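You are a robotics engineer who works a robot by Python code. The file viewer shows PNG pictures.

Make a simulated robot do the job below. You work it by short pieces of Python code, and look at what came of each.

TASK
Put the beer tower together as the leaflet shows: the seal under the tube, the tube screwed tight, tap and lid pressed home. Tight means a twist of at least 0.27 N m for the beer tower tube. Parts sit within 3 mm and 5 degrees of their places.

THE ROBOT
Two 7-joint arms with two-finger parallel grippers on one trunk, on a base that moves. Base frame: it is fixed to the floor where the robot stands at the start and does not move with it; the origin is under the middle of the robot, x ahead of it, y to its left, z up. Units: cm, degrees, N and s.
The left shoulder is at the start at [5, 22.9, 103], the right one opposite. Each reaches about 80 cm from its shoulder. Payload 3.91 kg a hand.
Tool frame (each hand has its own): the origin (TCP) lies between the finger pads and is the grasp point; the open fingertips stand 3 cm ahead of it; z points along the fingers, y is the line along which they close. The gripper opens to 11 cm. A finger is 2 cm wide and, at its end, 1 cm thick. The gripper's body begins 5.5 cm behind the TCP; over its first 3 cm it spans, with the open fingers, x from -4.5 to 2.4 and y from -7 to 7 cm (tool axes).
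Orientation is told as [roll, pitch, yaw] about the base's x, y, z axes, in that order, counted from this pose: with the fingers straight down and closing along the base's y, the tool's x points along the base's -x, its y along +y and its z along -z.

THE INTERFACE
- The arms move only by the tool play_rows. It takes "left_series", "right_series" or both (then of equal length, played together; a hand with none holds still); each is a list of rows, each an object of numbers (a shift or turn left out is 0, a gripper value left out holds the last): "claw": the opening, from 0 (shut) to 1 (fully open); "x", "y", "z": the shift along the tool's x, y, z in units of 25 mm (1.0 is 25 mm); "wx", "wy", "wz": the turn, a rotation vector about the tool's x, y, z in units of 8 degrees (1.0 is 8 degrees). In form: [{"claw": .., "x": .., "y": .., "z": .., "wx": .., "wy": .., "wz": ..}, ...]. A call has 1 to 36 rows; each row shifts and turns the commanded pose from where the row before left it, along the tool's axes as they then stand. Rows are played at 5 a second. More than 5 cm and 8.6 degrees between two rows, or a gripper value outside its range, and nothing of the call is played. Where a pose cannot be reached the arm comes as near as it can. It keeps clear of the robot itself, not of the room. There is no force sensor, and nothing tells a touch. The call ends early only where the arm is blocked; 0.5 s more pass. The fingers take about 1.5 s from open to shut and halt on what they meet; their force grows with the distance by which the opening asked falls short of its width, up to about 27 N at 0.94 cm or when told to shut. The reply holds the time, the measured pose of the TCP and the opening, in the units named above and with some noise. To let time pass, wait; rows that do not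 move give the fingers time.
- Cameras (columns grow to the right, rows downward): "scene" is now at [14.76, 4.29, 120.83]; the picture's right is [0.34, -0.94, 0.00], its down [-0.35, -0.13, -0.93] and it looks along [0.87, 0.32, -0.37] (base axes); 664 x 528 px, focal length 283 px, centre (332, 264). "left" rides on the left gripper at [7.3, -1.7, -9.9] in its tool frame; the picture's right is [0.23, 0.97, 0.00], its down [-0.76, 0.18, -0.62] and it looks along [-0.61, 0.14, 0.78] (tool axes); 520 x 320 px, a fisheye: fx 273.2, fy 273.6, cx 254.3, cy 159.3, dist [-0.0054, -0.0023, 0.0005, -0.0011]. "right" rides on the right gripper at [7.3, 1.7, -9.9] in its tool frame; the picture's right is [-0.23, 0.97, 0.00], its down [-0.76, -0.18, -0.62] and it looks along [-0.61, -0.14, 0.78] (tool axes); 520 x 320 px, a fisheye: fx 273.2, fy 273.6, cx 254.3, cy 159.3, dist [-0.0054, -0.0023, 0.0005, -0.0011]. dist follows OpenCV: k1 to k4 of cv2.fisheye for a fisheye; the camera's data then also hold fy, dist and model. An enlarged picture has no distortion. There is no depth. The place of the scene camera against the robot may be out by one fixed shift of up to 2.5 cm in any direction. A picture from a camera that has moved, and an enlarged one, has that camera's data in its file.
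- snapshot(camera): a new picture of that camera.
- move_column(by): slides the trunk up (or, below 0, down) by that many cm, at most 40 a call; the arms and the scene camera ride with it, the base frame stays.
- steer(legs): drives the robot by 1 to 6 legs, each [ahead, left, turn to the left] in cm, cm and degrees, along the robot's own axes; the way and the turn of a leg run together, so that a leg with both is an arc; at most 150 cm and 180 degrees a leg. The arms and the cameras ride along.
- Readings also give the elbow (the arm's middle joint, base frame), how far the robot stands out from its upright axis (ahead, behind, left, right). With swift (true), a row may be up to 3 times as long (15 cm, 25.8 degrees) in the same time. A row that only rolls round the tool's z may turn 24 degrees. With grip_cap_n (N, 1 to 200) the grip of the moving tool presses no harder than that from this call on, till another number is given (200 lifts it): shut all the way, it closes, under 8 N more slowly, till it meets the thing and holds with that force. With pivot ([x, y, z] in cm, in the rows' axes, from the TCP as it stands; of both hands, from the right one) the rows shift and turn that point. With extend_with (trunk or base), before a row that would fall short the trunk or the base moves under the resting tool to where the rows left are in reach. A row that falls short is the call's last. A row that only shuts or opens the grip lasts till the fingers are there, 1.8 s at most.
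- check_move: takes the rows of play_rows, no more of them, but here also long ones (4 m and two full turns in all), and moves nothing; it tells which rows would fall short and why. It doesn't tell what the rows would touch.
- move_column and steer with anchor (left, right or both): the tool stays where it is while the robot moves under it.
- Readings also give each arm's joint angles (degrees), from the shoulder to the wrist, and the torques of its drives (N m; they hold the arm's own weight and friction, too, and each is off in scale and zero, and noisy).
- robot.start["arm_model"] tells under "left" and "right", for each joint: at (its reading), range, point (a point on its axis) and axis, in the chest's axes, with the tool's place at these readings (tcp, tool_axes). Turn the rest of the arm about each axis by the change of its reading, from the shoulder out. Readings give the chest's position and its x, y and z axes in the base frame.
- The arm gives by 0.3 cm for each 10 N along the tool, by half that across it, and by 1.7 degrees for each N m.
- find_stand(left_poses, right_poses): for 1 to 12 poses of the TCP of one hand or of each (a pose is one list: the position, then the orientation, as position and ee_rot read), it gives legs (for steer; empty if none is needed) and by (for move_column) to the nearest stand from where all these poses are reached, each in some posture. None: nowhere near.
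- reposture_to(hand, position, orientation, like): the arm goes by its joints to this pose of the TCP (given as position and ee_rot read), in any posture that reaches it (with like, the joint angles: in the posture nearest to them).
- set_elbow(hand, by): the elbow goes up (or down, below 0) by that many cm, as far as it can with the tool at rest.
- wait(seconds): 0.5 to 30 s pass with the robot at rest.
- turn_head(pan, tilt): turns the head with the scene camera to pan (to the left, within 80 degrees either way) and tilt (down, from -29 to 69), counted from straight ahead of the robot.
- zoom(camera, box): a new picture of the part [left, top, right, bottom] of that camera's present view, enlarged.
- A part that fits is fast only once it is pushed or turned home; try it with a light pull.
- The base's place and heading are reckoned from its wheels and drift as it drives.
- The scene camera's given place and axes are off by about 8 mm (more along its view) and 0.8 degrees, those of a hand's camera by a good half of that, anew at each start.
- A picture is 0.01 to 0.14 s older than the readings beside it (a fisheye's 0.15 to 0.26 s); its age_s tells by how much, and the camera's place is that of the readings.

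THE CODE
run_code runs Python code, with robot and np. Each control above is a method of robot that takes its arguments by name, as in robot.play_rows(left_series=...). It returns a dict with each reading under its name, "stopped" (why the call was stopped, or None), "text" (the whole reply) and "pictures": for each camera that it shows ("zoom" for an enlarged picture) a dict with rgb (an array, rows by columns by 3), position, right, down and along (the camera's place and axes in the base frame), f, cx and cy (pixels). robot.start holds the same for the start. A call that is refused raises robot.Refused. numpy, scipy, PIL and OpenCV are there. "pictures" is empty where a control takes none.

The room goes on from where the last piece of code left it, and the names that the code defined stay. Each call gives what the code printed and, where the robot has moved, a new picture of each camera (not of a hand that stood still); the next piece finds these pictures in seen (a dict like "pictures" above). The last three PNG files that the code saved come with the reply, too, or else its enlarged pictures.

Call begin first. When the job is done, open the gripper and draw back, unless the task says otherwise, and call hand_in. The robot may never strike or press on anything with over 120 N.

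Request:
begin()

```text
The code runs in /workdir/runs/start0.
t: 0.0
left_position: [41.04, 37.03, 119.38]
left_ee_rot: [0.0, 0.0, 0.0]
left_grip_width: 11.0
left_joint angles: [-17.6, 140.6, 36.1, 69.5, 134.3, -111.3, 12.7]
left_joint torques: [8.1, 7.31, 3.83, -3.53, 0.01, 0.02, 0.0]
left_elbow: [14.0, 41.99, 126.11]
right_position: [35.21, -2.36, 118.78]
right_ee_rot: [0.0, 0.0, 0.0]
right_grip_width: 11.01
right_joint angles: [132.0, 12.9, -79.5, 76.6, -51.0, 115.2, -103.3]
right_joint torques: [10.28, 1.8, 3.99, -3.03, 0.09, 0.01, -0.1]
right_elbow: [27.5, -27.86, 124.07]
trunk travel left (down, up): [-25.0, 25.3]
robot x, y, heading: [-0.13, 0.03, -0.0]
stands out: [45.6, 29.5, 48.8, 34.5]
chest position: [0.05, -0.04, 102.98]
chest axes: [[1.0, 0.0, 0.0], [0.0, 1.0, 0.0], [0.0, 0.0, 1.0]]
head pan, tilt: [20.0, 21.6]
at 0 s; pictures: scene, right, left
```

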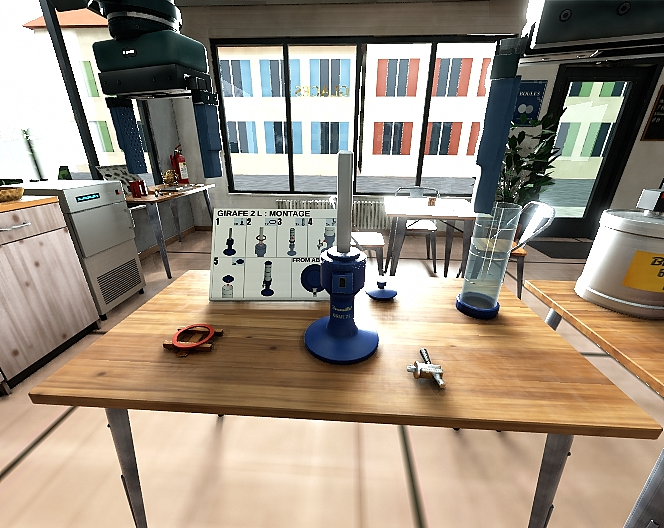

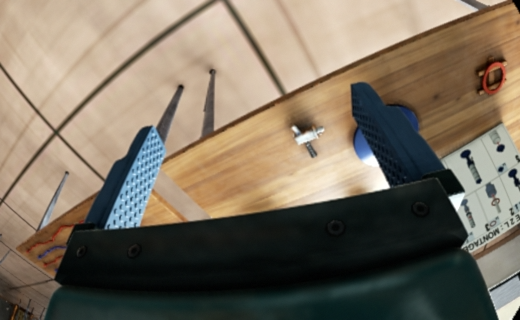

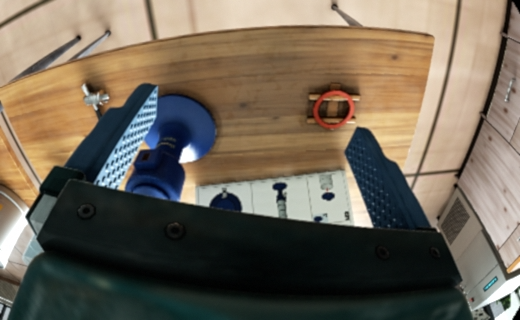

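```python
print(robot.start.keys())
for k,v in robot.start['pictures'].items():
    print(k,{a:(b if a!='rgb' else b.shape) for a,b in v.items()})
print(robot.start['arm_model'])
r=robot.zoom(camera='scene',box=[200,195,350,310])
print(r['text'])
r=robot.zoom(camera='scene',box=[280,140,420,380])
r=robot.zoom(camera='scene',box=[430,190,570,330])
```

```text
dict_keys(['stopped', 'text', 't', 'left_position', 'left_ee_rot', 'left_grip_width', 'left_joint angles', 'left_joint torques', 'left_elbow', 'right_position', 'right_ee_rot', 'right_grip_width', 'right_joint angles', 'right_joint torques', 'right_elbow', 'trunk travel left (down, up)', 'robot x, y, heading', 'stands out', 'chest position', 'chest axes', 'head pan, tilt', 'pictures', 'arm_model'])
scene {'position': array([ 14.76,   4.29, 120.83]), 'right': array([ 0.3413, -0.9399,  0.    ]), 'down': array([-0.3466, -0.1259, -0.9295]), 'along': array([ 0.8737,  0.3173, -0.3688]), 'f': 283.4, 'cx': 332.0, 'cy': 264.0, 'age_s': 0.027, 'rgb': (528, 664, 3)}
right {'position': array([ 27.88,  -0.76, 128.63]), 'right': array([0.2277, 0.9737, 0.0015]), 'down': array([ 0.7609, -0.1789,  0.6238]), 'along': array([ 0.6076, -0.1409, -0.7816]), 'f': 273.2, 'cx': 254.3, 'cy': 159.3, 'fy': 273.6, 'dist': array([-0.0054, -0.0023,  0.0005, -0.0011]), 'model': 'fisheye', 'age_s': 0.207, 'rgb': (320, 520, 3)}
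left {'position': array([ 33.73,  35.32, 129.15]), 'right': array([-2.266e-01,  9.740e-01, -9.000e-04]), 'down': array([0.7616, 0.1777, 0.6233]), 'along': array([ 0.6072,  0.1406, -0.7821]), 'f': 273.2, 'cx': 254.3, 'cy': 159.3, 'fy': 273.6, 'dist': array([-0.0054, -0.0023,  0.0005, -0.0011]), 'model': 'fisheye', 'age_s': 0.231, 'rgb': (320, 520, 3)}
{'left': {'at': [-17.57, 140.57, 36.12, 69.51, 134.27, -111.31, 12.67], 'range': [[-66.0, 170.0], [-23.0, 147.0], [-147.0, 147.0], [2.0, 144.0], [-164.0, 164.0], [-115.0, 115.0], [-172.0, 172.0]], 'point': [[5.0, 16.46, 0.0], [5.0, 22.9, 0.0], [7.17, 28.81, 6.85], [13.99, 41.68, 23.05], [22.54, 41.23, 27.85], [41.08, 37.06, 35.27], [41.08, 37.06, 29.77]], 'axis': [[0.0, -1.0, 0.0], [0.9533, 0.0, -0.3019], [-0.2332, -0.6352, -0.7363], [0.4071, 0.6239, -0.6671], [-0.9088, 0.2042, -0.3638], [-0.2192, -0.9757, 0.0001], [-0.0004, 0.0002, 1.0]], 'slides': [False, False, False, False, False, False, False], 'tcp': [41.09, 37.06, 16.27], 'tool_axes': [[-1.0, -0.0001, -0.0004], [-0.0001, 1.0, -0.0002], [0.0004, -0.0002, -1.0]]}, 'right': {'at': [132.05, 12.89, -79.54, 76.56, -50.99, 115.16, -103.29], 'range': [[-66.0, 170.0], [-23.0, 147.0], [-147.0, 147.0], [2.0, 144.0], [-164.0, 164.0], [-115.0, 115.0], [-172.0, 172.0]], 'point': [[5.0, -16.46, 0.0], [5.0, -22.9, 0.0], [11.73, -24.98, 6.07], [27.52, -27.9, 20.8], [30.91, -20.33, 26.03], [35.17, -2.37, 34.72], [35.17, -2.36, 29.22]], 'axis': [[0.0, -1.0, 0.0], [0.6698, 0.0, -0.7426], [0.7238, -0.2231, 0.6529], [-0.6887, -0.177, 0.7031], [0.2085, 0.8804, 0.4258], [-0.9731, 0.2304, 0.0], [0.0001, 0.0007, -1.0]], 'slides': [False, False, False, False, False, False, False], 'tcp': [35.17, -2.35, 15.72], 'tool_axes': [[-1.0, 0.0006, -0.0001], [0.0006, 1.0, 0.0007], [0.0001, 0.0007, -1.0]]}}
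4.43 times; it has an f, cx and cy of its own
at 0 s; pictures: 002_zoom.png, 003_zoom.png, 004_zoom.png
```

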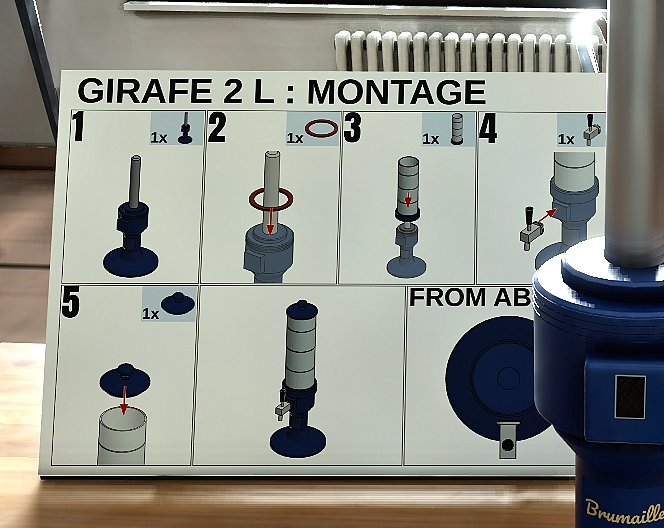

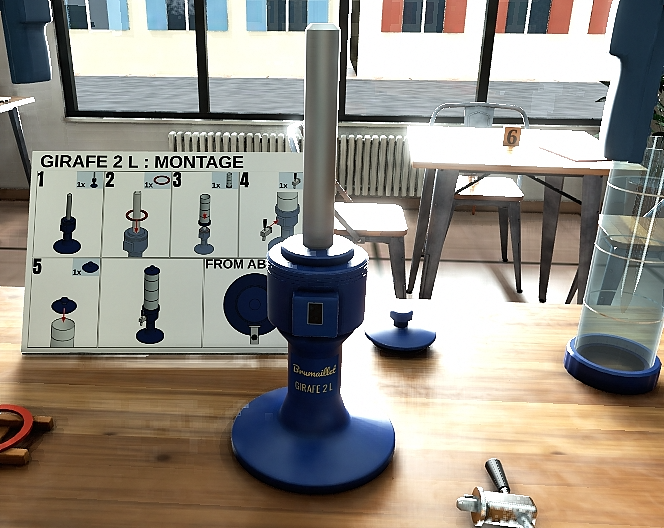

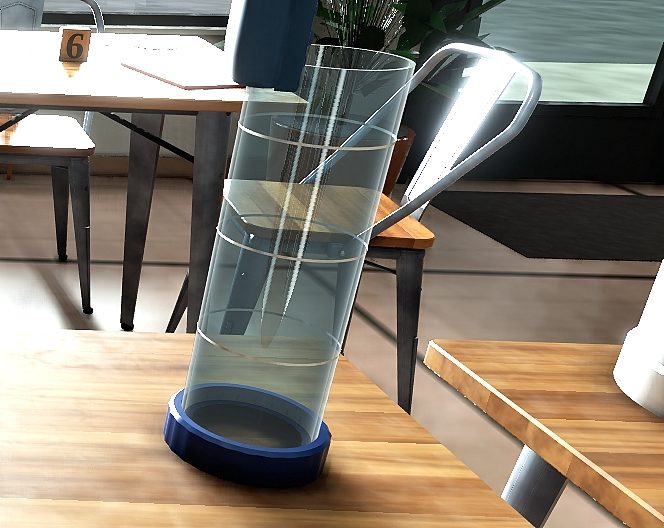

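```python
from PIL import Image
import cv2
def tile(ims,fn,ncol=2):
    h=max(i.shape[0] for i in ims);w=max(i.shape[1] for i in ims)
    n=len(ims);nr=(n+ncol-1)//ncol
    o=np.zeros((h*nr,w*ncol,3),np.uint8)
    for k,i in enumerate(ims):
        o[(k//ncol)*h:(k//ncol)*h+i.shape[0],(k%ncol)*w:(k%ncol)*w+i.shape[1]]=i
    Image.fromarray(o).save(fn)
def Z(cam,box):
    return robot.zoom(camera=cam,box=box)['pictures']['zoom']
a=[Z('scene',b)['rgb'] for b in ([210,215,280,265],[270,215,340,265],[210,255,280,305],[270,255,340,305])]
tile(a,'leaf.png')
a=[Z('scene',b)['rgb'] for b in ([155,315,235,365],[395,340,465,395],[355,270,410,310],[310,235,380,305])]
tile(a,'parts.png')
```

```text
at 0 s; pictures: leaf.png, parts.png
```

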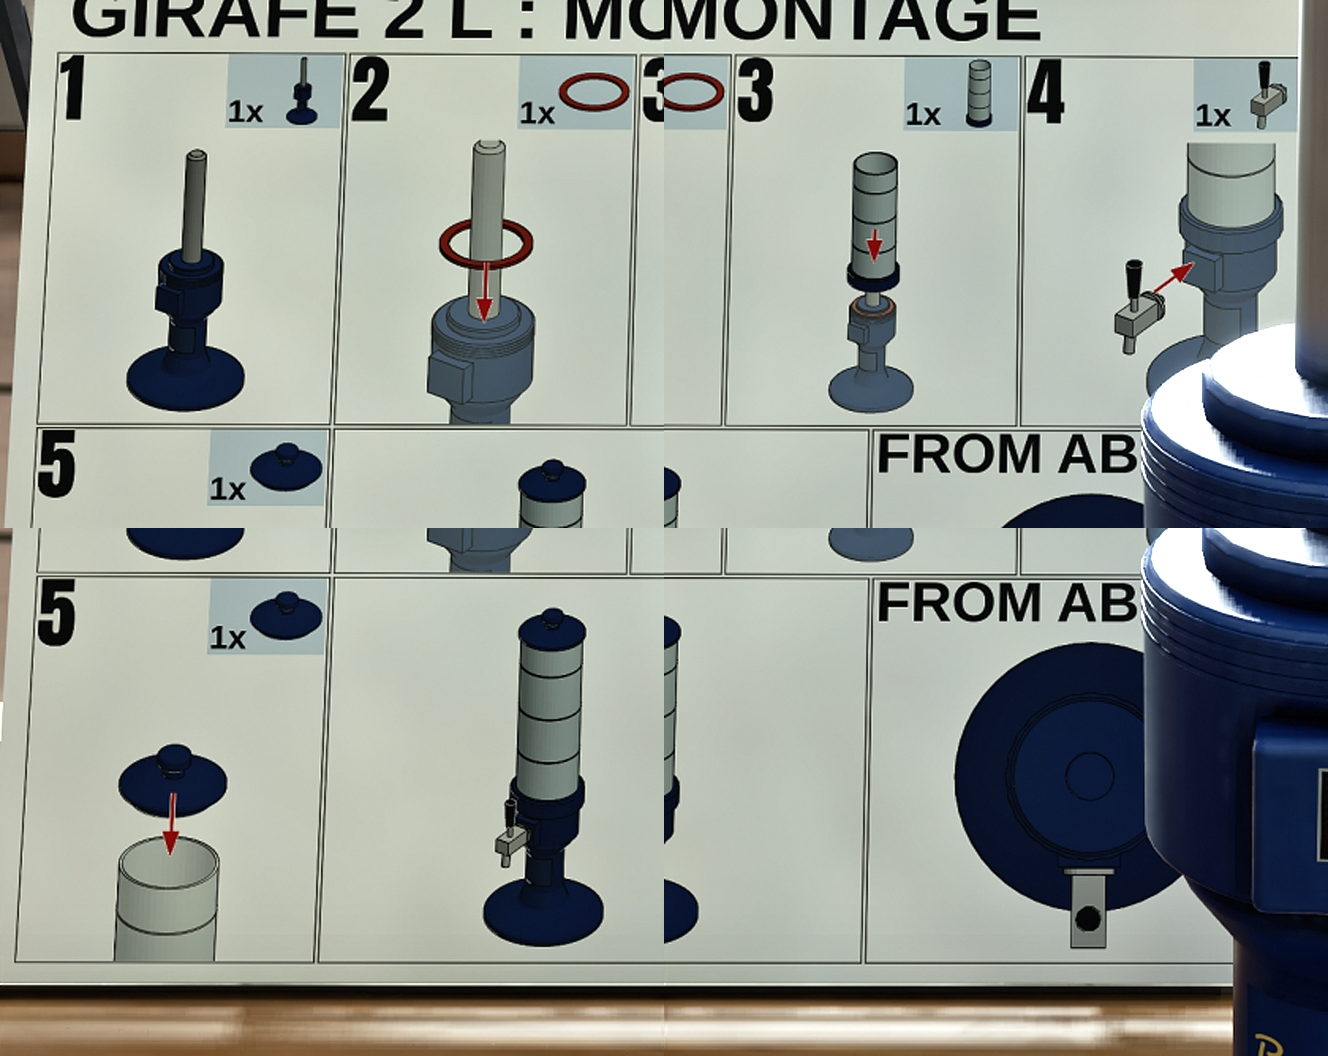

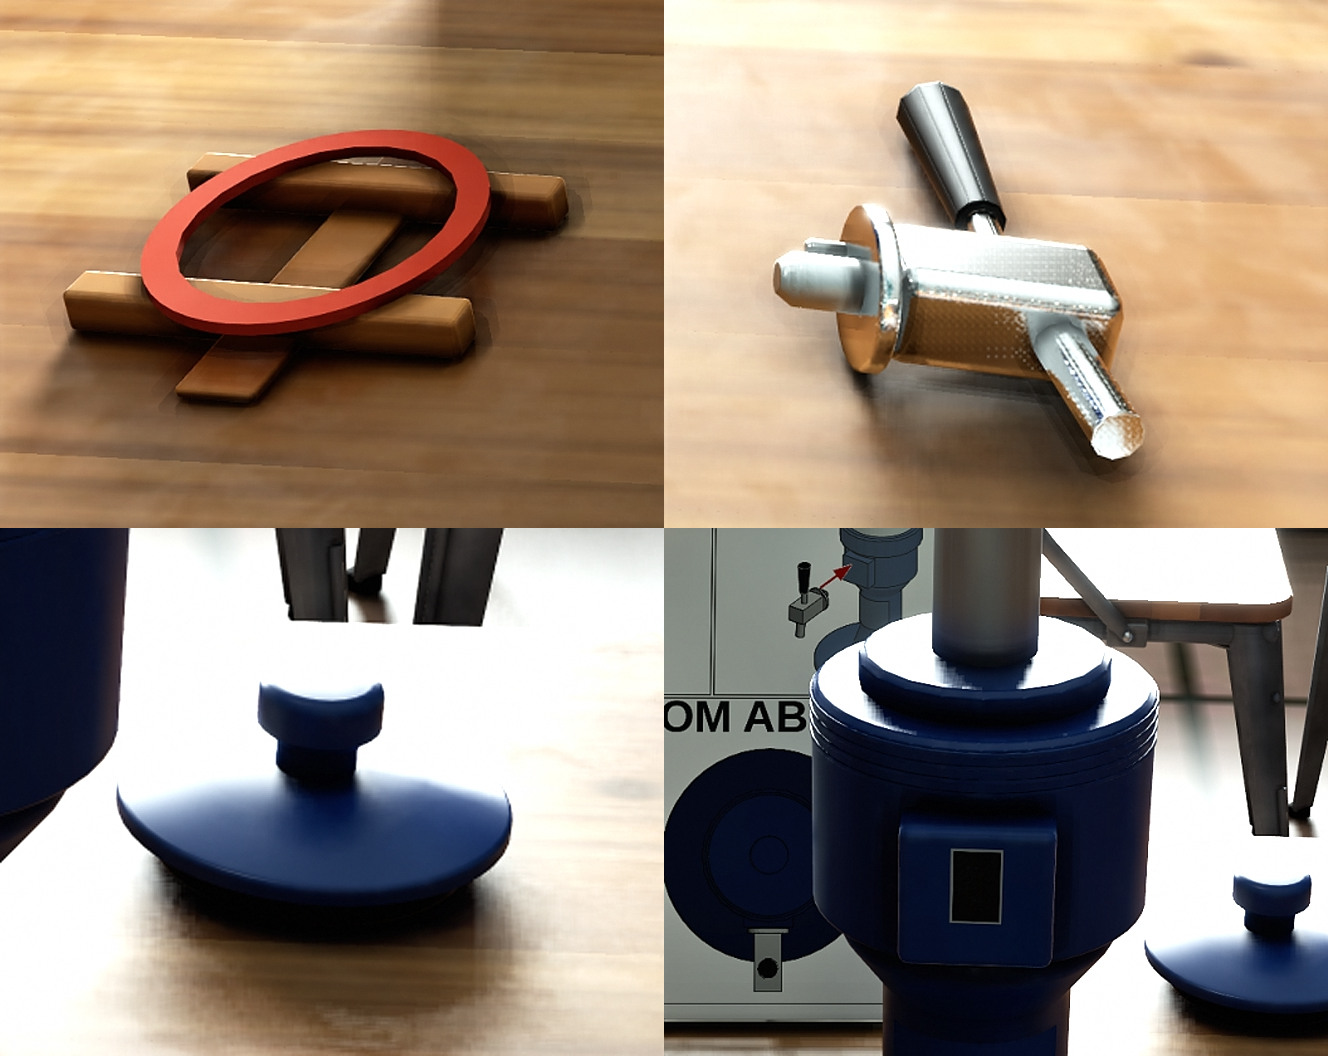

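```python
from scipy.spatial.transform import Rotation as Rot
from scipy.optimize import least_squares
np.set_printoptions(precision=2,suppress=True,linewidth=150)
R0=np.diag([-1.,1,-1])
def e2R(e): return Rot.from_euler('xyz',e,degrees=True).as_matrix()@R0
def R2e(R): return Rot.from_matrix(R@R0.T).as_euler('xyz',degrees=True)
def ray(p,u,v):
    x=(u-p['cx'])/p['f'];y=(v-p['cy'])/p.get('fy',p['f'])
    if p.get('model')=='fisheye':
        td=np.hypot(x,y);k=p['dist'];t=td
        for _ in range(20): t=td/(1+k[0]*t**2+k[1]*t**4+k[2]*t**6+k[3]*t**8)
        s=np.sin(t)/max(td,1e-9);d=x*s*p['right']+y*s*p['down']+np.cos(t)*p['along']
    else: d=x*p['right']+y*p['down']+p['along']
    return np.array(p['position'],float),d/np.linalg.norm(d)
def proj(p,P):
    P=np.asarray(P,float);q=P-p['position']
    x=q@p['right'];y=q@p['down'];z=q@p['along']
    if p.get('model')=='fisheye':
        r=np.hypot(x,y);t=np.arctan2(r,z);k=p['dist'];td=t*(1+k[0]*t**2+k[1]*t**4+k[2]*t**6+k[3]*t**8)
        return np.stack([p['cx']+p['f']*td*x/r,p['cy']+p['fy']*td*y/r],-1)
    return np.stack([p['cx']+p['f']*x/z,p['cy']+p.get('fy',p['f'])*y/z],-1)
def onz(p,u,v,z):
    o,d=ray(p,u,v);return o+d*(z-o[2])/d[2]
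def tri(*obs):
    A=np.zeros((3,3));b=np.zeros(3);rs=[ray(*o) for o in obs]
    for o,d in rs:
        M=np.eye(3)-np.outer(d,d);A+=M;b+=M@o
    P=np.linalg.solve(A,b)
    return P,[float(np.linalg.norm(np.cross(P-o,d))) for o,d in rs]
S=robot.start['pictures']
print('tap',tri((S['scene'],428,371),(S['right'],304,137),(S['left'],94,99)))
print('seal',tri((S['scene'],193,336),(S['right'],494,77),(S['left'],333,109)))
for n,uv in dict(tl=(29,393),tr=(663,428),base=(341,345),lid=(381,295),tube=(477,309),seal=(193,342),tap=(428,372),tbl=(180,271),tbr=(522,278)).items():
    print(n,onz(S['scene'],*uv,75))
zl=Z('left',[60,20,420,240]);zr=Z('right',[260,30,520,200])
print({k:v for k,v in zl.items() if k!='rgb'})
```

```text
tap (array([65.88,  2.38, 76.31]), [1.6418049066164406, 0.9617415651424113, 0.9191562477173015])
seal (array([56.22, 56.74, 78.37]), [1.6565140856882514, 1.24034219781105, 1.0592824008165804])
tl [35.08 77.49 75.  ]
tr [ 68.93 -38.84  75.  ]
base [71.5  22.45 75.  ]
lid [101.92  18.03  75.  ]
tube [102.91 -12.    75.  ]
seal [59.58 58.85 75.  ]
tap [69.1   1.18 75.  ]
tbl [ 94.55 100.02  75.  ]
tbr [134.71 -30.97  75.  ]
{'position': array([ 33.73,  35.32, 129.15]), 'right': array([-0.23,  0.97, -0.  ]), 'down': array([0.76, 0.18, 0.62]), 'along': array([ 0.61,  0.14, -0.78]), 'f': 294.8, 'cx': 289.5, 'cy': 308.4, 'age_s': 0.231}
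at 0 s; pictures: 013_zoom.png, 014_zoom.png
```

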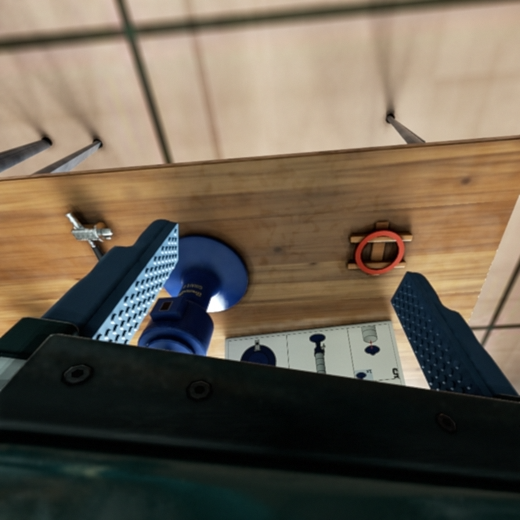

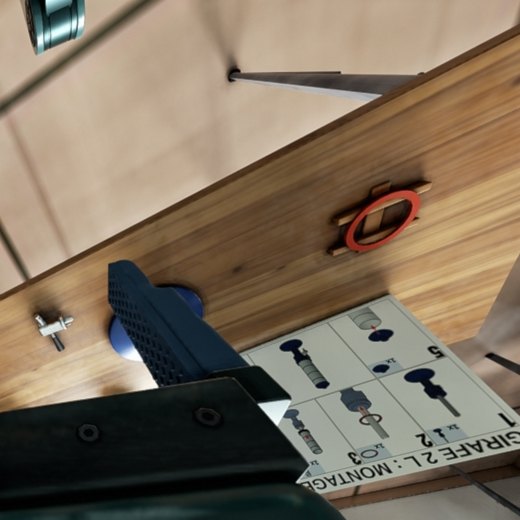

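```python
import time
AM=robot.start['arm_model']
ST={k:v for k,v in robot.start.items()}
def upd(r):
    for k,v in r.items():
        if k not in('pictures',): ST[k]=v
    if r.get('stopped'): print('STOPPED:',r['stopped'])
    return r
def pose(h): return np.array(ST[h+'_position'],float),e2R(ST[h+'_ee_rot'])
def fk(h,q,allp=False):
    m=AM[h];R=np.eye(3);t=np.zeros(3);pts=[]
    for i in range(7):
        a=np.array(m['axis'][i]);a/=np.linalg.norm(a);p=np.array(m['point'][i])
        pts.append(R@p+t)
        Ri=Rot.from_rotvec(a*np.radians(q[i]-m['at'][i])).as_matrix()
        t=R@(p-Ri@p)+t;R=R@Ri
    P=R@np.array(m['tcp'])+t;Rt=R@np.array(m['tool_axes']).T
    return (P,Rt,np.array(pts)) if allp else (P,Rt)
def chest(): return np.array(ST['chest position'],float),np.array(ST['chest axes'],float).T
for h in('left','right'):
    P,Rt,pts=fk(h,ST[h+'_joint angles'],True);print(P+chest()[0],R2e(Rt),np.linalg.norm(pts[3]-pts[1]),np.linalg.norm(pts[5]-pts[3]))
    P,Rt,pts=fk(h,[0]*7,True);print(P,Rt,pts)
r=robot.snapshot(camera='left');print(r['text'],r.keys())
```

```text
[ 41.15  37.01 119.23] [-0.01  0.01  0.04] 31.061406934617683 30.075586496803798
[  4.99  22.9  -80.01] [[-1.  0. -0.]
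 [ 0.  1.  0.]
 [ 0.  0. -1.]] [[  5.    16.46   0.  ]
 [  5.    22.9    0.  ]
 [  5.    22.9   -9.3 ]
 [  6.99  22.9  -31.  ]
 [  4.99  22.9  -40.61]
 [  4.99  22.9  -61.01]
 [  4.98  22.9  -66.51]]
[ 35.21  -2.4  118.68] [0.01 0.03 0.02] 31.061075339622967 30.067753513616726
[  4.99 -22.9  -80.  ] [[-1.  0. -0.]
 [ 0.  1. -0.]
 [ 0. -0. -1.]] [[  5.   -16.46   0.  ]
 [  5.   -22.9    0.  ]
 [  5.   -22.91  -9.3 ]
 [  7.   -22.9  -31.  ]
 [  5.   -22.91 -40.6 ]
 [  5.   -22.9  -61.  ]
 [  4.99 -22.9  -66.5 ]]
taken dict_keys(['stopped', 'text', 'taken', 'pictures'])
at 0 s; pictures: none, as the robot has not moved
```

```python
def rows_between(P0,Ra,P1,Rb,n):
    rv=Rot.from_matrix(Ra.T@Rb).as_rotvec();rows=[];Rc=Ra.copy()
    for i in range(n):
        d=Rc.T@((P1-P0)/n)/2.5;w=np.degrees(rv/n)/8
        rows.append(dict(x=float(d[0]),y=float(d[1]),z=float(d[2]),wx=float(w[0]),wy=float(w[1]),wz=float(w[2])))
        Rc=Rc@Rot.from_rotvec(rv/n).as_matrix()
    return rows
def nsteps(P0,Ra,P1,Rb,sp=3,ra=7):
    return max(1,int(np.ceil(max(np.linalg.norm(P1-P0)/sp,np.degrees(Rot.from_matrix(Ra.T@Rb).magnitude())/ra))))
def show(h=None):
    for k in ([h] if h else ['left','right']):
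        print(k,ST[k+'_position'],ST[k+'_ee_rot'],'w',ST[k+'_grip_width'],'q',ST[k+'_joint angles'],'tq',ST[k+'_joint torques'],'el',ST[k+'_elbow'])
    print(' t',ST['t'],'chest',ST['chest position'],'base',ST['robot x, y, heading'])
r=upd(robot.steer(legs=[[0,0,16],[18,0,0]]))
print(r['text'])
r=upd(robot.turn_head(pan=0,tilt=30))
```

```text
t: 2.7
left_position: [46.2, 52.22, 119.32]
left_ee_rot: [0.0, 0.0, 16.4]
left_grip_width: 11.0
left_joint angles: [-17.6, 140.6, 36.1, 69.5, 134.3, -111.3, 12.7]
left_joint torques: [7.9, 6.74, 3.87, -3.61, 0.04, 0.02, -0.01]
left_elbow: [18.82, 48.81, 125.99]
right_position: [51.57, 12.74, 118.62]
right_ee_rot: [0.0, 0.0, 16.4]
right_grip_width: 11.01
right_joint angles: [132.1, 12.9, -79.5, 76.6, -51.0, 115.2, -103.3]
right_joint torques: [10.2, 1.93, 4.01, -3.09, 0.1, 0.0, -0.11]
right_elbow: [51.39, -13.9, 123.37]
trunk travel left (down, up): [-25.0, 25.3]
robot x, y, heading: [17.25, 5.25, 16.3]
stands out: [45.6, 29.5, 48.8, 34.5]
chest position: [17.24, 5.16, 103.01]
chest axes: [[0.9593, 0.2824, -0.0003], [-0.2824, 0.9593, 0.0], [0.0002, 0.0001, 1.0]]
head pan, tilt: [20.0, 21.6]
at 4 s; pictures: scene, right, left
```

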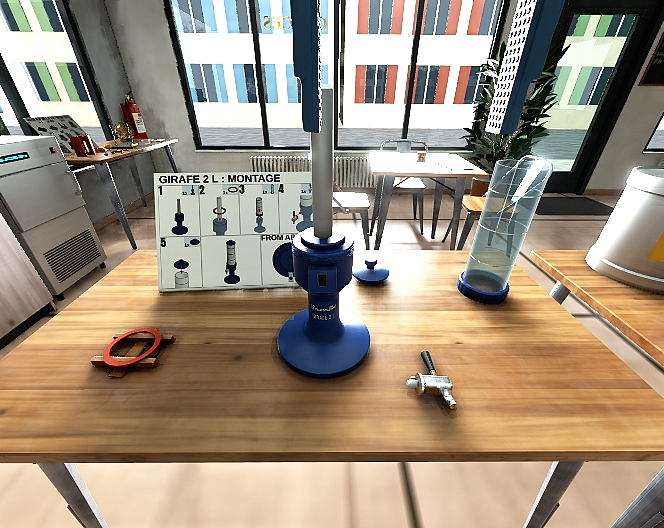

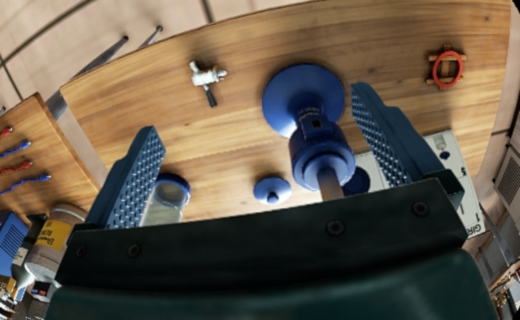

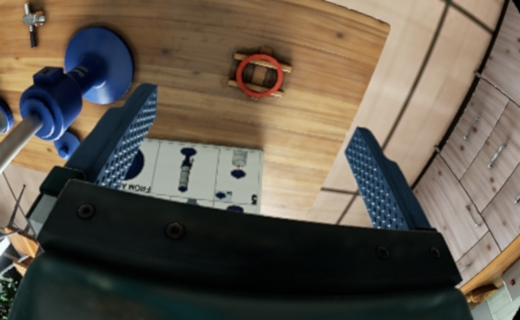

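```python
WH=16.35;WR=Rot.from_euler('z',WH,degrees=True).as_matrix();WO=np.array([17.25,5.2,0])
def toW(P): return WR.T@(np.asarray(P,float)-WO)
def fromW(P): return WR@np.asarray(P,float)+WO
def pose(h): return toW(ST[h+'_position']),WR.T@e2R(ST[h+'_ee_rot'])
def chest(): return toW(ST['chest position']),WR.T@np.array(ST['chest axes'],float).T
def picW(p):
    q=dict(p);q['position']=toW(p['position'])
    for k in('right','down','along'): q[k]=WR.T@np.array(p[k])
    return q
def show(h=None):
    for k in ([h] if h else ['left','right']):
        P,R=pose(k)
        print(k,'P',P,'x',R[:,0],'y',R[:,1],'z',R[:,2],'w',ST[k+'_grip_width'],'\n   q',ST[k+'_joint angles'],'tq',ST[k+'_joint torques'],'el',toW(ST[k+'_elbow']))
    print('   t',ST['t'],'chest',chest()[0],'base',ST['robot x, y, heading'])
def Rzy(z,y):
    z=np.array(z,float);z/=np.linalg.norm(z);y=np.array(y,float);y-=z*(y@z);y/=np.linalg.norm(y)
    return np.stack([np.cross(y,z),y,z],1)
def Rdir(az,dip,roll=0):
    # tool z: azimuth az, dip below horizontal; roll 0: camera on top, closing horizontally
    a,d=np.radians([az,dip]);z=[np.cos(a)*np.cos(d),np.sin(a)*np.cos(d),-np.sin(d)];y=[np.sin(a),-np.cos(a),0]
    return Rzy(z,y)@Rot.from_euler('z',roll,degrees=True).as_matrix()
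def ik(h,P,R,cz=None,q0=None,n=12,cpos=None,verbose=False):
    c,cR=chest()
    if cpos is not None: c=np.array(cpos,float)
    if cz is not None: c=np.array([c[0],c[1],cz])
    Pc=cR.T@(np.asarray(P,float)-c);Rc=cR.T@R
    rg=np.array(AM[h]['range']);mid=rg.mean(1);half=(rg[:,1]-rg[:,0])/2
    def f(q,qr):
        p,r=fk(h,q)
        return np.r_[p-Pc,np.degrees(Rot.from_matrix(Rc.T@r).as_rotvec())*.5,0.1*((q-mid)/half)**3,(q-qr)*(0.0005 if q0 is not None else 0)]
    out=[];rs=np.random.RandomState(0)
    for i in range(1 if q0 is not None else n):
        qi=np.clip(np.array(q0,float),rg[:,0]+.1,rg[:,1]-.1) if q0 is not None else mid+half*rs.uniform(-.7,.7,7)
        s=least_squares(f,qi,bounds=(rg[:,0],rg[:,1]),args=(qi,),max_nfev=60)
        e=np.linalg.norm(s.fun[:6]);mg=np.min(np.minimum(s.x-rg[:,0],rg[:,1]-s.x))
        out.append((e,s.cost,mg,s.x,cR@fk(h,s.x,True)[2][3]+c))
    out.sort(key=lambda o:o[1]);res=[]
    for o in out:
        if not any(np.abs(o[3]-p[3]).max()<15 for p in res): res.append(o)
    if verbose:
        for o in res[:3]: print('  err %.2f margin %.0f'%(o[0],o[2]),np.round(o[3]),'elbow',np.round(o[4]))
    return res[0]
V={k:picW(v) for k,v in seen.items()}
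show()
print('tap',tri((V['right'],207,77),(V['left'],31,14)))
print('seal',tri((V['right'],447,69),(V['left'],259,76)))
print('lid',tri((V['right'],273,198),(V['scene'],371,262)))
for n,uv in dict(edge=(332,462),base=(323,346),lid=(371,276),tube=(483,292),seal=(132,352),tap=(432,386),leafL=(159,292)).items():
    print(n,onz(V['scene'],*uv,75))
print(Rdir(0,35))
t0=time.time()
print('L look');ik('left',[38,25,105],Rdir(0,35),verbose=True)
print('R look');ik('right',[38,-25,105],Rdir(0,35),verbose=True)
print('L seal');ik('left',[52,37,77],Rdir(0,35),verbose=True)
print(time.time()-t0)
```

```text
left P [ 41.05  36.97 119.32] x [-1. -0.  0.] y [-0.  1.  0.] z [ 0.  0. -1.] w 11.0 
   q [-17.6, 140.6, 36.1, 69.5, 134.3, -111.3, 12.7] tq [8.14, 7.31, 3.78, -3.55, 0.03, 0.0, 0.0] el [ 13.78  41.4  125.99]
right P [ 35.09  -2.44 118.64] x [-1. -0.  0.] y [-0.  1.  0.] z [ 0.  0. -1.] w 11.01 
   q [132.0, 12.9, -79.5, 76.6, -51.0, 115.2, -103.3] tq [10.28, 1.84, 4.0, -2.94, 0.08, 0.02, -0.09] el [ 27.72 -28.11 123.75]
   t 4.0 chest [  0.02  -0.04 103.01] base [17.38, 4.98, 16.4]
tap (array([ 44.84, -14.46,  77.16]), [0.21641560363181575, 0.21641560363182047])
seal (array([53.62, 40.96, 74.71]), [0.3143577620382622, 0.3143577620382651])
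lid (array([71.01, -7.76, 87.45]), [1.0692018312247413, 1.06920183122475])
edge [35.66 -0.07 75.  ]
base [57.41  1.84 75.  ]
lid [ 84.48 -11.27  75.  ]
tube [ 76.61 -40.08  75.  ]
seal [55.71 40.41 75.  ]
tap [ 47.95 -17.85  75.  ]
leafL [76.43 45.97 75.  ]
[[ 0.57  0.    0.82]
 [ 0.   -1.    0.  ]
 [ 0.82  0.   -0.57]]
L look
  err 0.75 margin 0 [  -6.  113.   38.  144.   77.  -67. -106.] elbow [  8.  51. 116.]
  err 0.75 margin 0 [ 116.   75.  -79.  144.   73.  -86. -111.] elbow [ 14.  52. 108.]
  err 0.75 margin 0 [  85.   70.  -45.  144.   70.  -97. -115.] elbow [ 17.  51. 103.]
R look
  err 0.78 margin 0 [ 116.   75.  -79.  144.   73.  -86. -111.] elbow [ 14. -52. 108.]
  err 0.78 margin 0 [  86.   70.  -46.  144.   70.  -97. -114.] elbow [ 17. -52. 104.]
  err 0.79 margin 0 [   7.  123.   23.  144.   79.  -56. -103.] elbow [  5. -49. 120.]
L seal
  err 0.00 margin 32 [  50.   76.  -73.  112.   18.  -37. -109.] elbow [12. 52. 97.]
  err 0.00 margin 32 [  30.   73.  -50.  112.   22.  -39. -118.] elbow [11. 52. 95.]
  err 0.00 margin 13 [   3.   47.   -5.  112. -151.   52.   24.] elbow [ 8. 45. 82.]
7.94320011138916
at 4 s; pictures: none, as the robot has not moved
```

```python
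CMD={}
def cur(h):
    P,R=pose(h)
    if h in CMD and np.linalg.norm(CMD[h][0]-P)<3: return CMD[h][0].copy(),CMD[h][1].copy()
    return P,R
def play(h,rows,**kw):
    for i in range(0,len(rows),36):
        r=upd(robot.play_rows(**{h+'_series':rows[i:i+36]},**kw))
        if r.get('stopped'): break
    return r
def goto(h,P=None,R=None,claw=None,sp=3,ra=7,frm=None,quiet=False,**kw):
    P0,Ra=frm if frm is not None else pose(h)
    P=P0 if P is None else np.array(P,float);R=Ra if R is None else R
    rows=rows_between(P0,Ra,P,R,nsteps(P0,Ra,P,R,sp,ra))
    if claw is not None: rows[0]['claw']=claw
    r=play(h,rows,**kw)
    P1,R1=pose(h);CMD[h]=(P.copy(),R.copy())
    if not quiet: print(h,'at',P1,'err',P1-P,'rot',np.degrees(Rot.from_matrix(R1@R.T).as_rotvec()),'w',ST[h+'_grip_width'])
    return r
def repost(h,P,R,like=None):
    kw={} if like is None else dict(like=[float(x) for x in like])
    r=upd(robot.reposture_to(hand=h,position=[float(x) for x in fromW(P)],orientation=[float(x) for x in R2e(WR@R)],**kw))
    CMD[h]=(np.array(P,float),R.copy());show(h);return r
r=goto('right',[38,-30,120]);print(r['text'])
o=ik('left',[46,34,108],Rdir(0,45),q0=[30,73,-50,112,22,-39,-118],verbose=True)
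o2=ik('right',[46,-32,110],Rdir(0,45),q0=[80,60,-70,112,22,-39,-118],verbose=True)
```

```text
right at [ 38.   -30.06 119.99] err [ 0.   -0.06 -0.01] rot [0.1 0.  0. ] w 11.01
t: 6.5
left_position: [46.23, 52.24, 119.32]
left_ee_rot: [0.0, 0.0, 16.4]
left_grip_width: 11.0
left_joint angles: [-17.6, 140.6, 36.1, 69.5, 134.3, -111.3, 12.7]
left_joint torques: [8.21, 7.15, 3.81, -3.69, 0.03, -0.01, 0.0]
left_elbow: [18.77, 49.09, 126.02]
right_position: [62.18, -12.95, 119.99]
right_ee_rot: [0.1, 0.0, 16.4]
right_grip_width: 11.01
right_joint angles: [158.9, 42.7, -124.8, 79.8, -46.6, 115.4, -148.2]
right_joint torques: [8.33, -5.8, 3.96, -2.98, 0.0, 0.07, -0.05]
right_elbow: [43.31, -31.62, 124.97]
right joints allow a turn about the tool's z of: [330.0, -20.0]
trunk travel left (down, up): [-25.0, 25.3]
robot x, y, heading: [17.38, 4.98, 16.4]
stands out: [45.6, 29.5, 48.8, 49.9]
chest position: [17.28, 5.17, 102.99]
chest axes: [[0.9593, 0.2825, 0.0], [-0.2825, 0.9593, 0.0], [0.0, 0.0, 1.0]]
head pan, tilt: [0.1, 30.0]
  err 0.00 margin 23 [  88.   72.  -49.  118.   77.  -92. -140.] elbow [ 16.  52. 104.]
  err 0.00 margin 26 [ 113.   71.  -74.  117.   81.  -89. -135.] elbow [ 16. -52. 108.]
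at 7 s; pictures: scene, right
```

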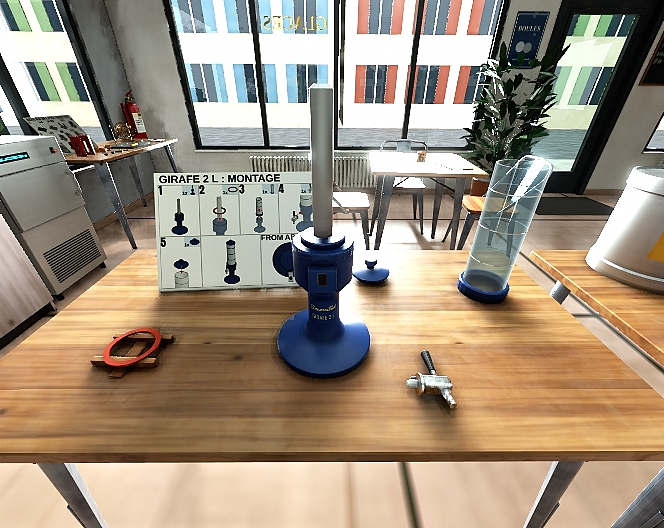

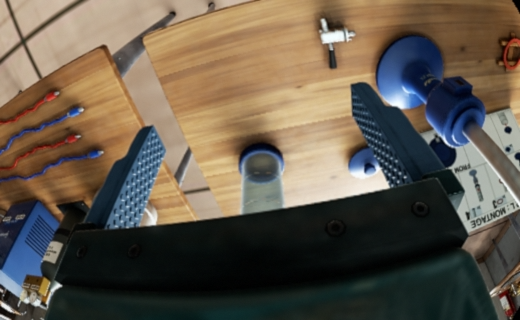

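```python
VIEWS=[]
def grab(cam,tag=''):
    p=picW(robot.snapshot(camera=cam)['pictures'][cam]);p['cam']=cam;p['tag']=tag
    return p
r=repost('left',[46,36,112],Rdir(0,40),like=[88,72,-49,118,77,-92,-140])
r=repost('right',[46,-34,114],Rdir(0,40),like=[100,72,-60,118,77,-92,-140])
```

```text
left P [ 46.09  36.08 112.05] x [ 0.64 -0.    0.77] y [-0.01 -1.    0.  ] z [ 0.77 -0.01 -0.64] w 11.0 
   q [10.7, 132.0, 5.5, 114.3, 110.7, -42.4, -147.6] tq [5.28, 7.8, 4.55, -4.91, -0.22, 0.64, 0.04] el [  3.13  45.63 124.3 ]
   t 10.2 chest [ -0.05  -0.12 103.12] base [17.38, 4.98, 16.4]
Traceback (most recent call last):
  File "code8", line 7, in <module>
    r=repost('right',[46,-34,114],Rdir(0,40),like=[100,72,-60,118,77,-92,-140])
  File "code7", line 23, in repost
    r=upd(robot.reposture_to(hand=h,position=[float(x) for x in fromW(P)],orientation=[float(x) for x in R2e(WR@R)],**kw))
          ~~~~~~~~~~~~~~~~~~^^^^^^^^^^^^^^^^^^^^^^^^^^^^^^^^^^^^^^^^^^^^^^^^^^^^^^^^^^^^^^^^^^^^^^^^^^^^^^^^^^^^^^^^^^^^^
Refused: it found no way there; nothing moved
at 10 s; pictures: scene, left
```

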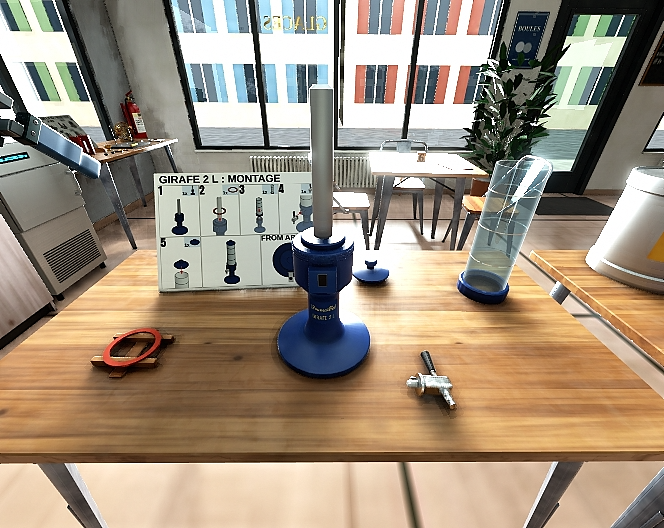

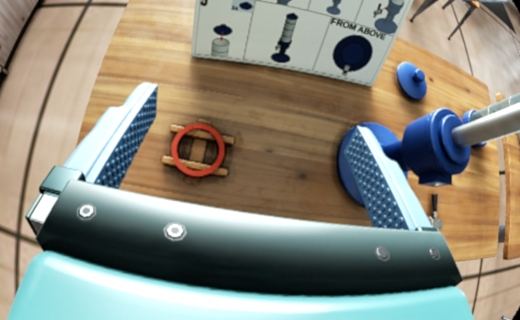

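```python
try:
    r=repost('right',[46,-34,114],Rdir(0,40),like=[120,66,-80,115,-95,85,45])
except robot.Refused as e: print(e)
```

```text
right P [ 46.01 -33.99 113.95] x [ 0.64 -0.01  0.77] y [-0.   -1.   -0.01] z [ 0.77  0.   -0.64] w 11.01 
   q [151.4, 71.6, -113.5, 113.5, -91.8, 76.7, 41.6] tq [6.43, -7.84, 5.42, -2.35, -0.38, -0.61, -0.1] el [ 11.31 -51.97 112.81]
   t 14.4 chest [ -0.05  -0.13 103.08] base [17.38, 4.98, 16.4]
at 14 s; pictures: scene, right
```

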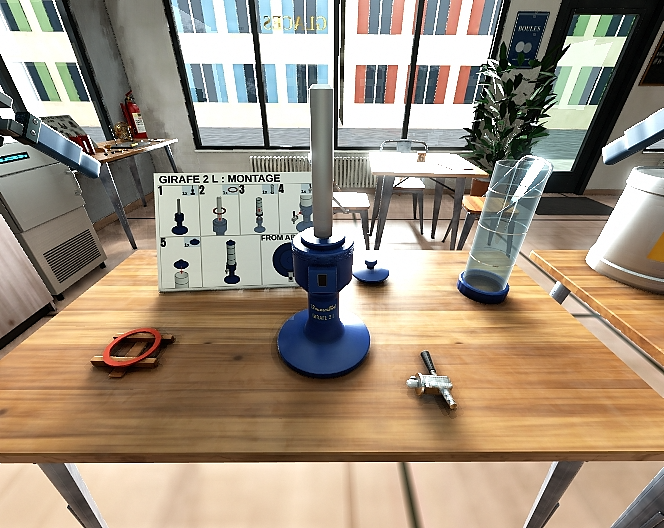

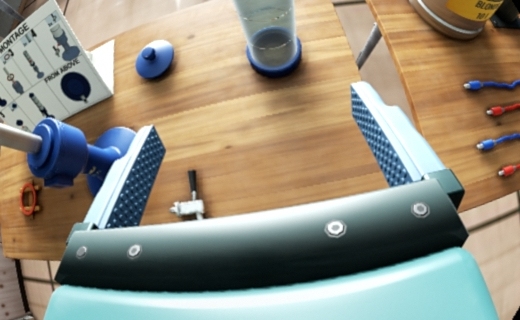

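```python
r=upd(robot.turn_head(pan=55,tilt=10))
p=grab('scene');print(p['position'])
P,R=pose('left')
im=p['rgb'].copy()
def dot(im,uv,c=(255,0,0),s=2):
    for u,v in np.atleast_2d(uv):
        if np.isfinite(u) and abs(u)<5000 and abs(v)<5000: cv2.circle(im,(int(round(u*16)),int(round(v*16))),int(s*16),c,-1,cv2.LINE_AA,4)
z=picW(Z('scene',[130,120,530,440]));im=z['rgb'].copy()
dot(im,proj(z,[P,P+R@[7.3,-1.7,-9.9],P+R@[0,0,-19],P+R@[0,-5.5,3],P+R@[-4.5,-7,-5.5],P+R@[2.4,-7,-5.5]]))
Image.fromarray(im).resize((1328,1056)).save('a.png')
```

```text
[ 10.27  10.34 123.45]
at 16 s; pictures: scene, a.png
```

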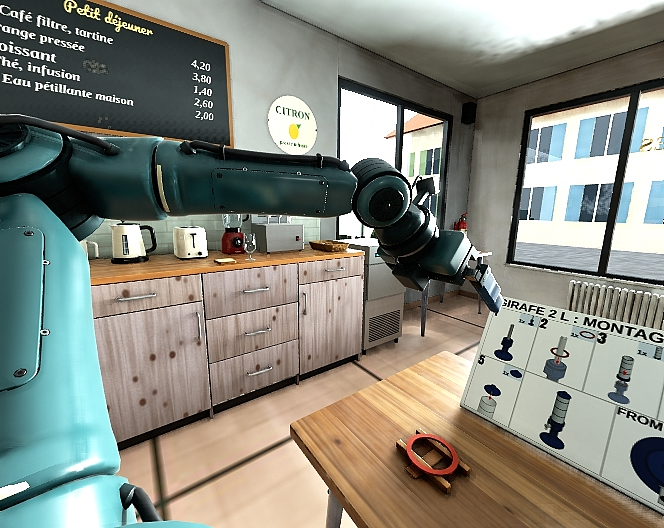

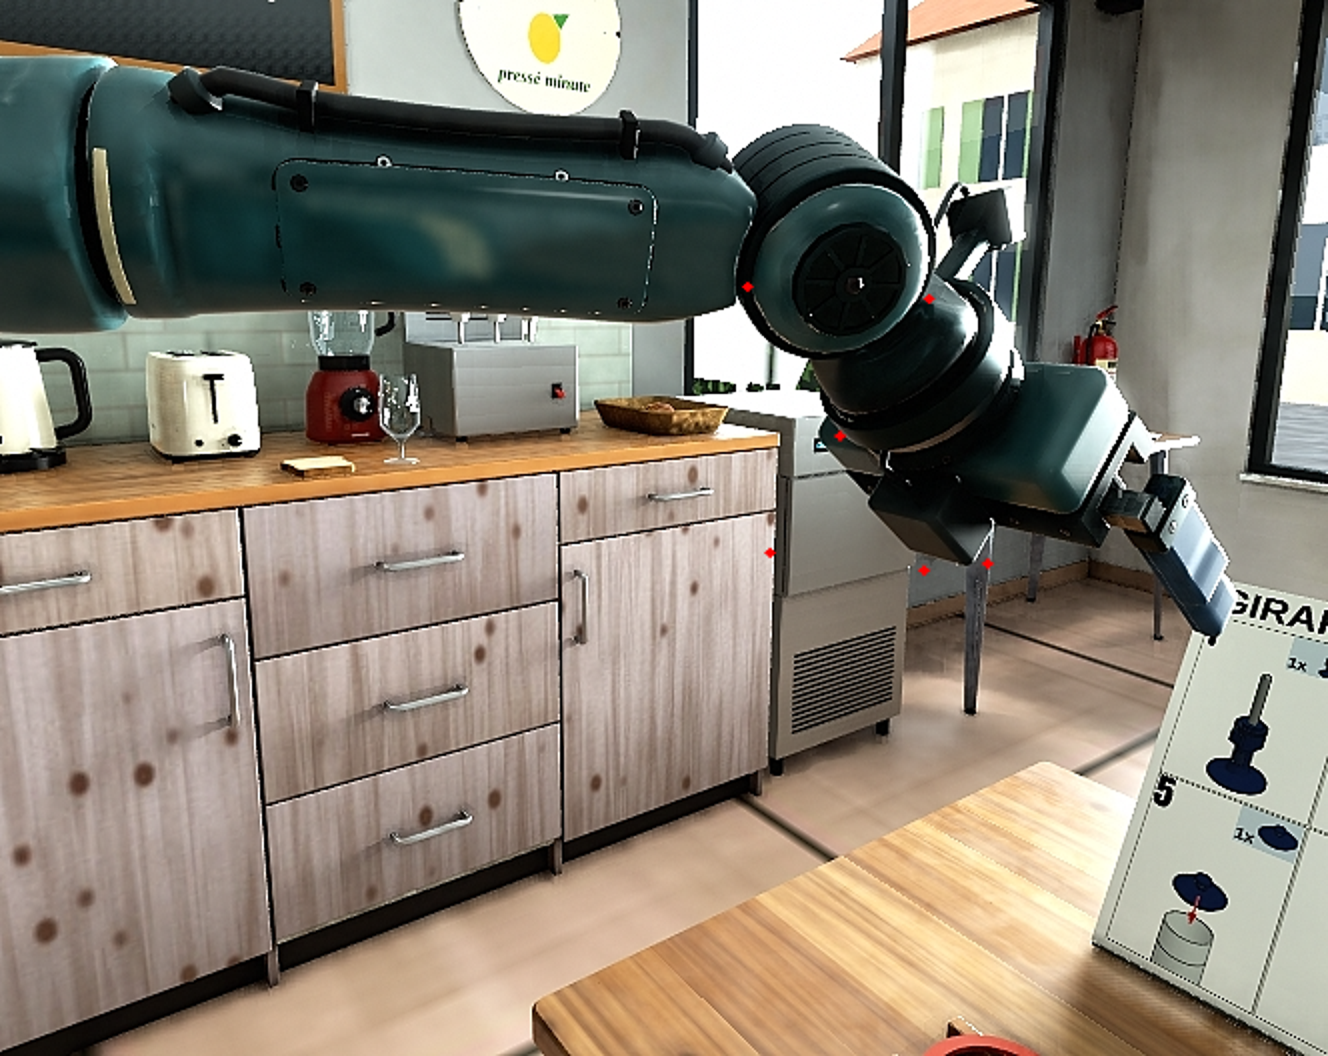

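```python
def Zw(cam,box,tag=''):
    p=picW(robot.zoom(camera=cam,box=[float(b) for b in box])['pictures']['zoom']);p['cam']=cam;p['tag']=tag
    if cam!='scene': p['tcp']=pose(cam)
    return p
def rest(s=0.5): return upd(robot.wait(seconds=s))
def handviews(h,tag):
    rest();out=[Zw(h,b,tag) for b in([40,0,240,200],[160,0,360,200],[280,0,480,200])]
    g=grab(h,tag);g['tcp']=pose(h);FULL.append(g)
    VIEWS.extend(out);return g
FULL=[]
for pan,tilt in[(30,40),(0,40),(-30,40),(0,25)]:
    upd(robot.turn_head(pan=pan,tilt=tilt));rest()
    for b in([80,130,340,390],[200,130,460,390],[330,130,590,390]):
        b=list(b)
        if tilt==25: b[1]+=80;b[3]+=80
        VIEWS.append(Zw('scene',b,'s%d_%d'%(pan,tilt)))
ims=[]
Lp=[([46,36,112],(0,40,0)),([48,32,100],(-10,25,0)),([48,26,98],(-40,25,0)),([50,30,96],(-20,50,-25)),([50,32,94],(10,30,-30)),([46,24,104],(-35,15,20))]
for i,(P,a) in enumerate(Lp):
    if i: 
        r=goto('left',P,Rdir(*a))
        if r['stopped']: break
    ims.append(handviews('left','L%d'%i)['rgb'])
show('left')
tile(ims,'a.png')
tile([v['rgb'] for v in VIEWS[-6:]],'b.png',3)
```

```text
left at [ 48.03  31.89 100.11] err [ 0.03 -0.11  0.11] rot [ 0.03 -0.31 -0.17] w 11.0
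left at [47.94 25.88 97.86] err [-0.06 -0.12 -0.14] rot [ 0.13  0.42 -0.01] w 11.0
left at [49.99 30.11 96.05] err [-0.01  0.11  0.05] rot [ 0.13 -0.15  0.09] w 11.0
left at [50.17 32.18 93.88] err [ 0.17  0.18 -0.12] rot [-0.13 -0.24 -0.16] w 11.0
left at [ 45.93  24.   104.04] err [-0.07  0.    0.04] rot [ 0.18  0.22 -0.04] w 11.0
left P [ 45.95  24.02 104.03] x [ 0.01 -0.42  0.91] y [-0.61 -0.72 -0.33] z [ 0.79 -0.55 -0.26] w 11.0 
   q [0.4, 113.7, 1.1, 130.8, -139.8, 3.5, 49.9] tq [5.23, 8.26, 5.53, -2.21, -0.04, -0.24, 0.02] el [  6.79  51.17 115.51]
   t 37.2 chest [ -0.08  -0.21 103.36] base [17.38, 4.98, 16.4]
at 37 s; pictures: scene, left, a.png, b.png
```

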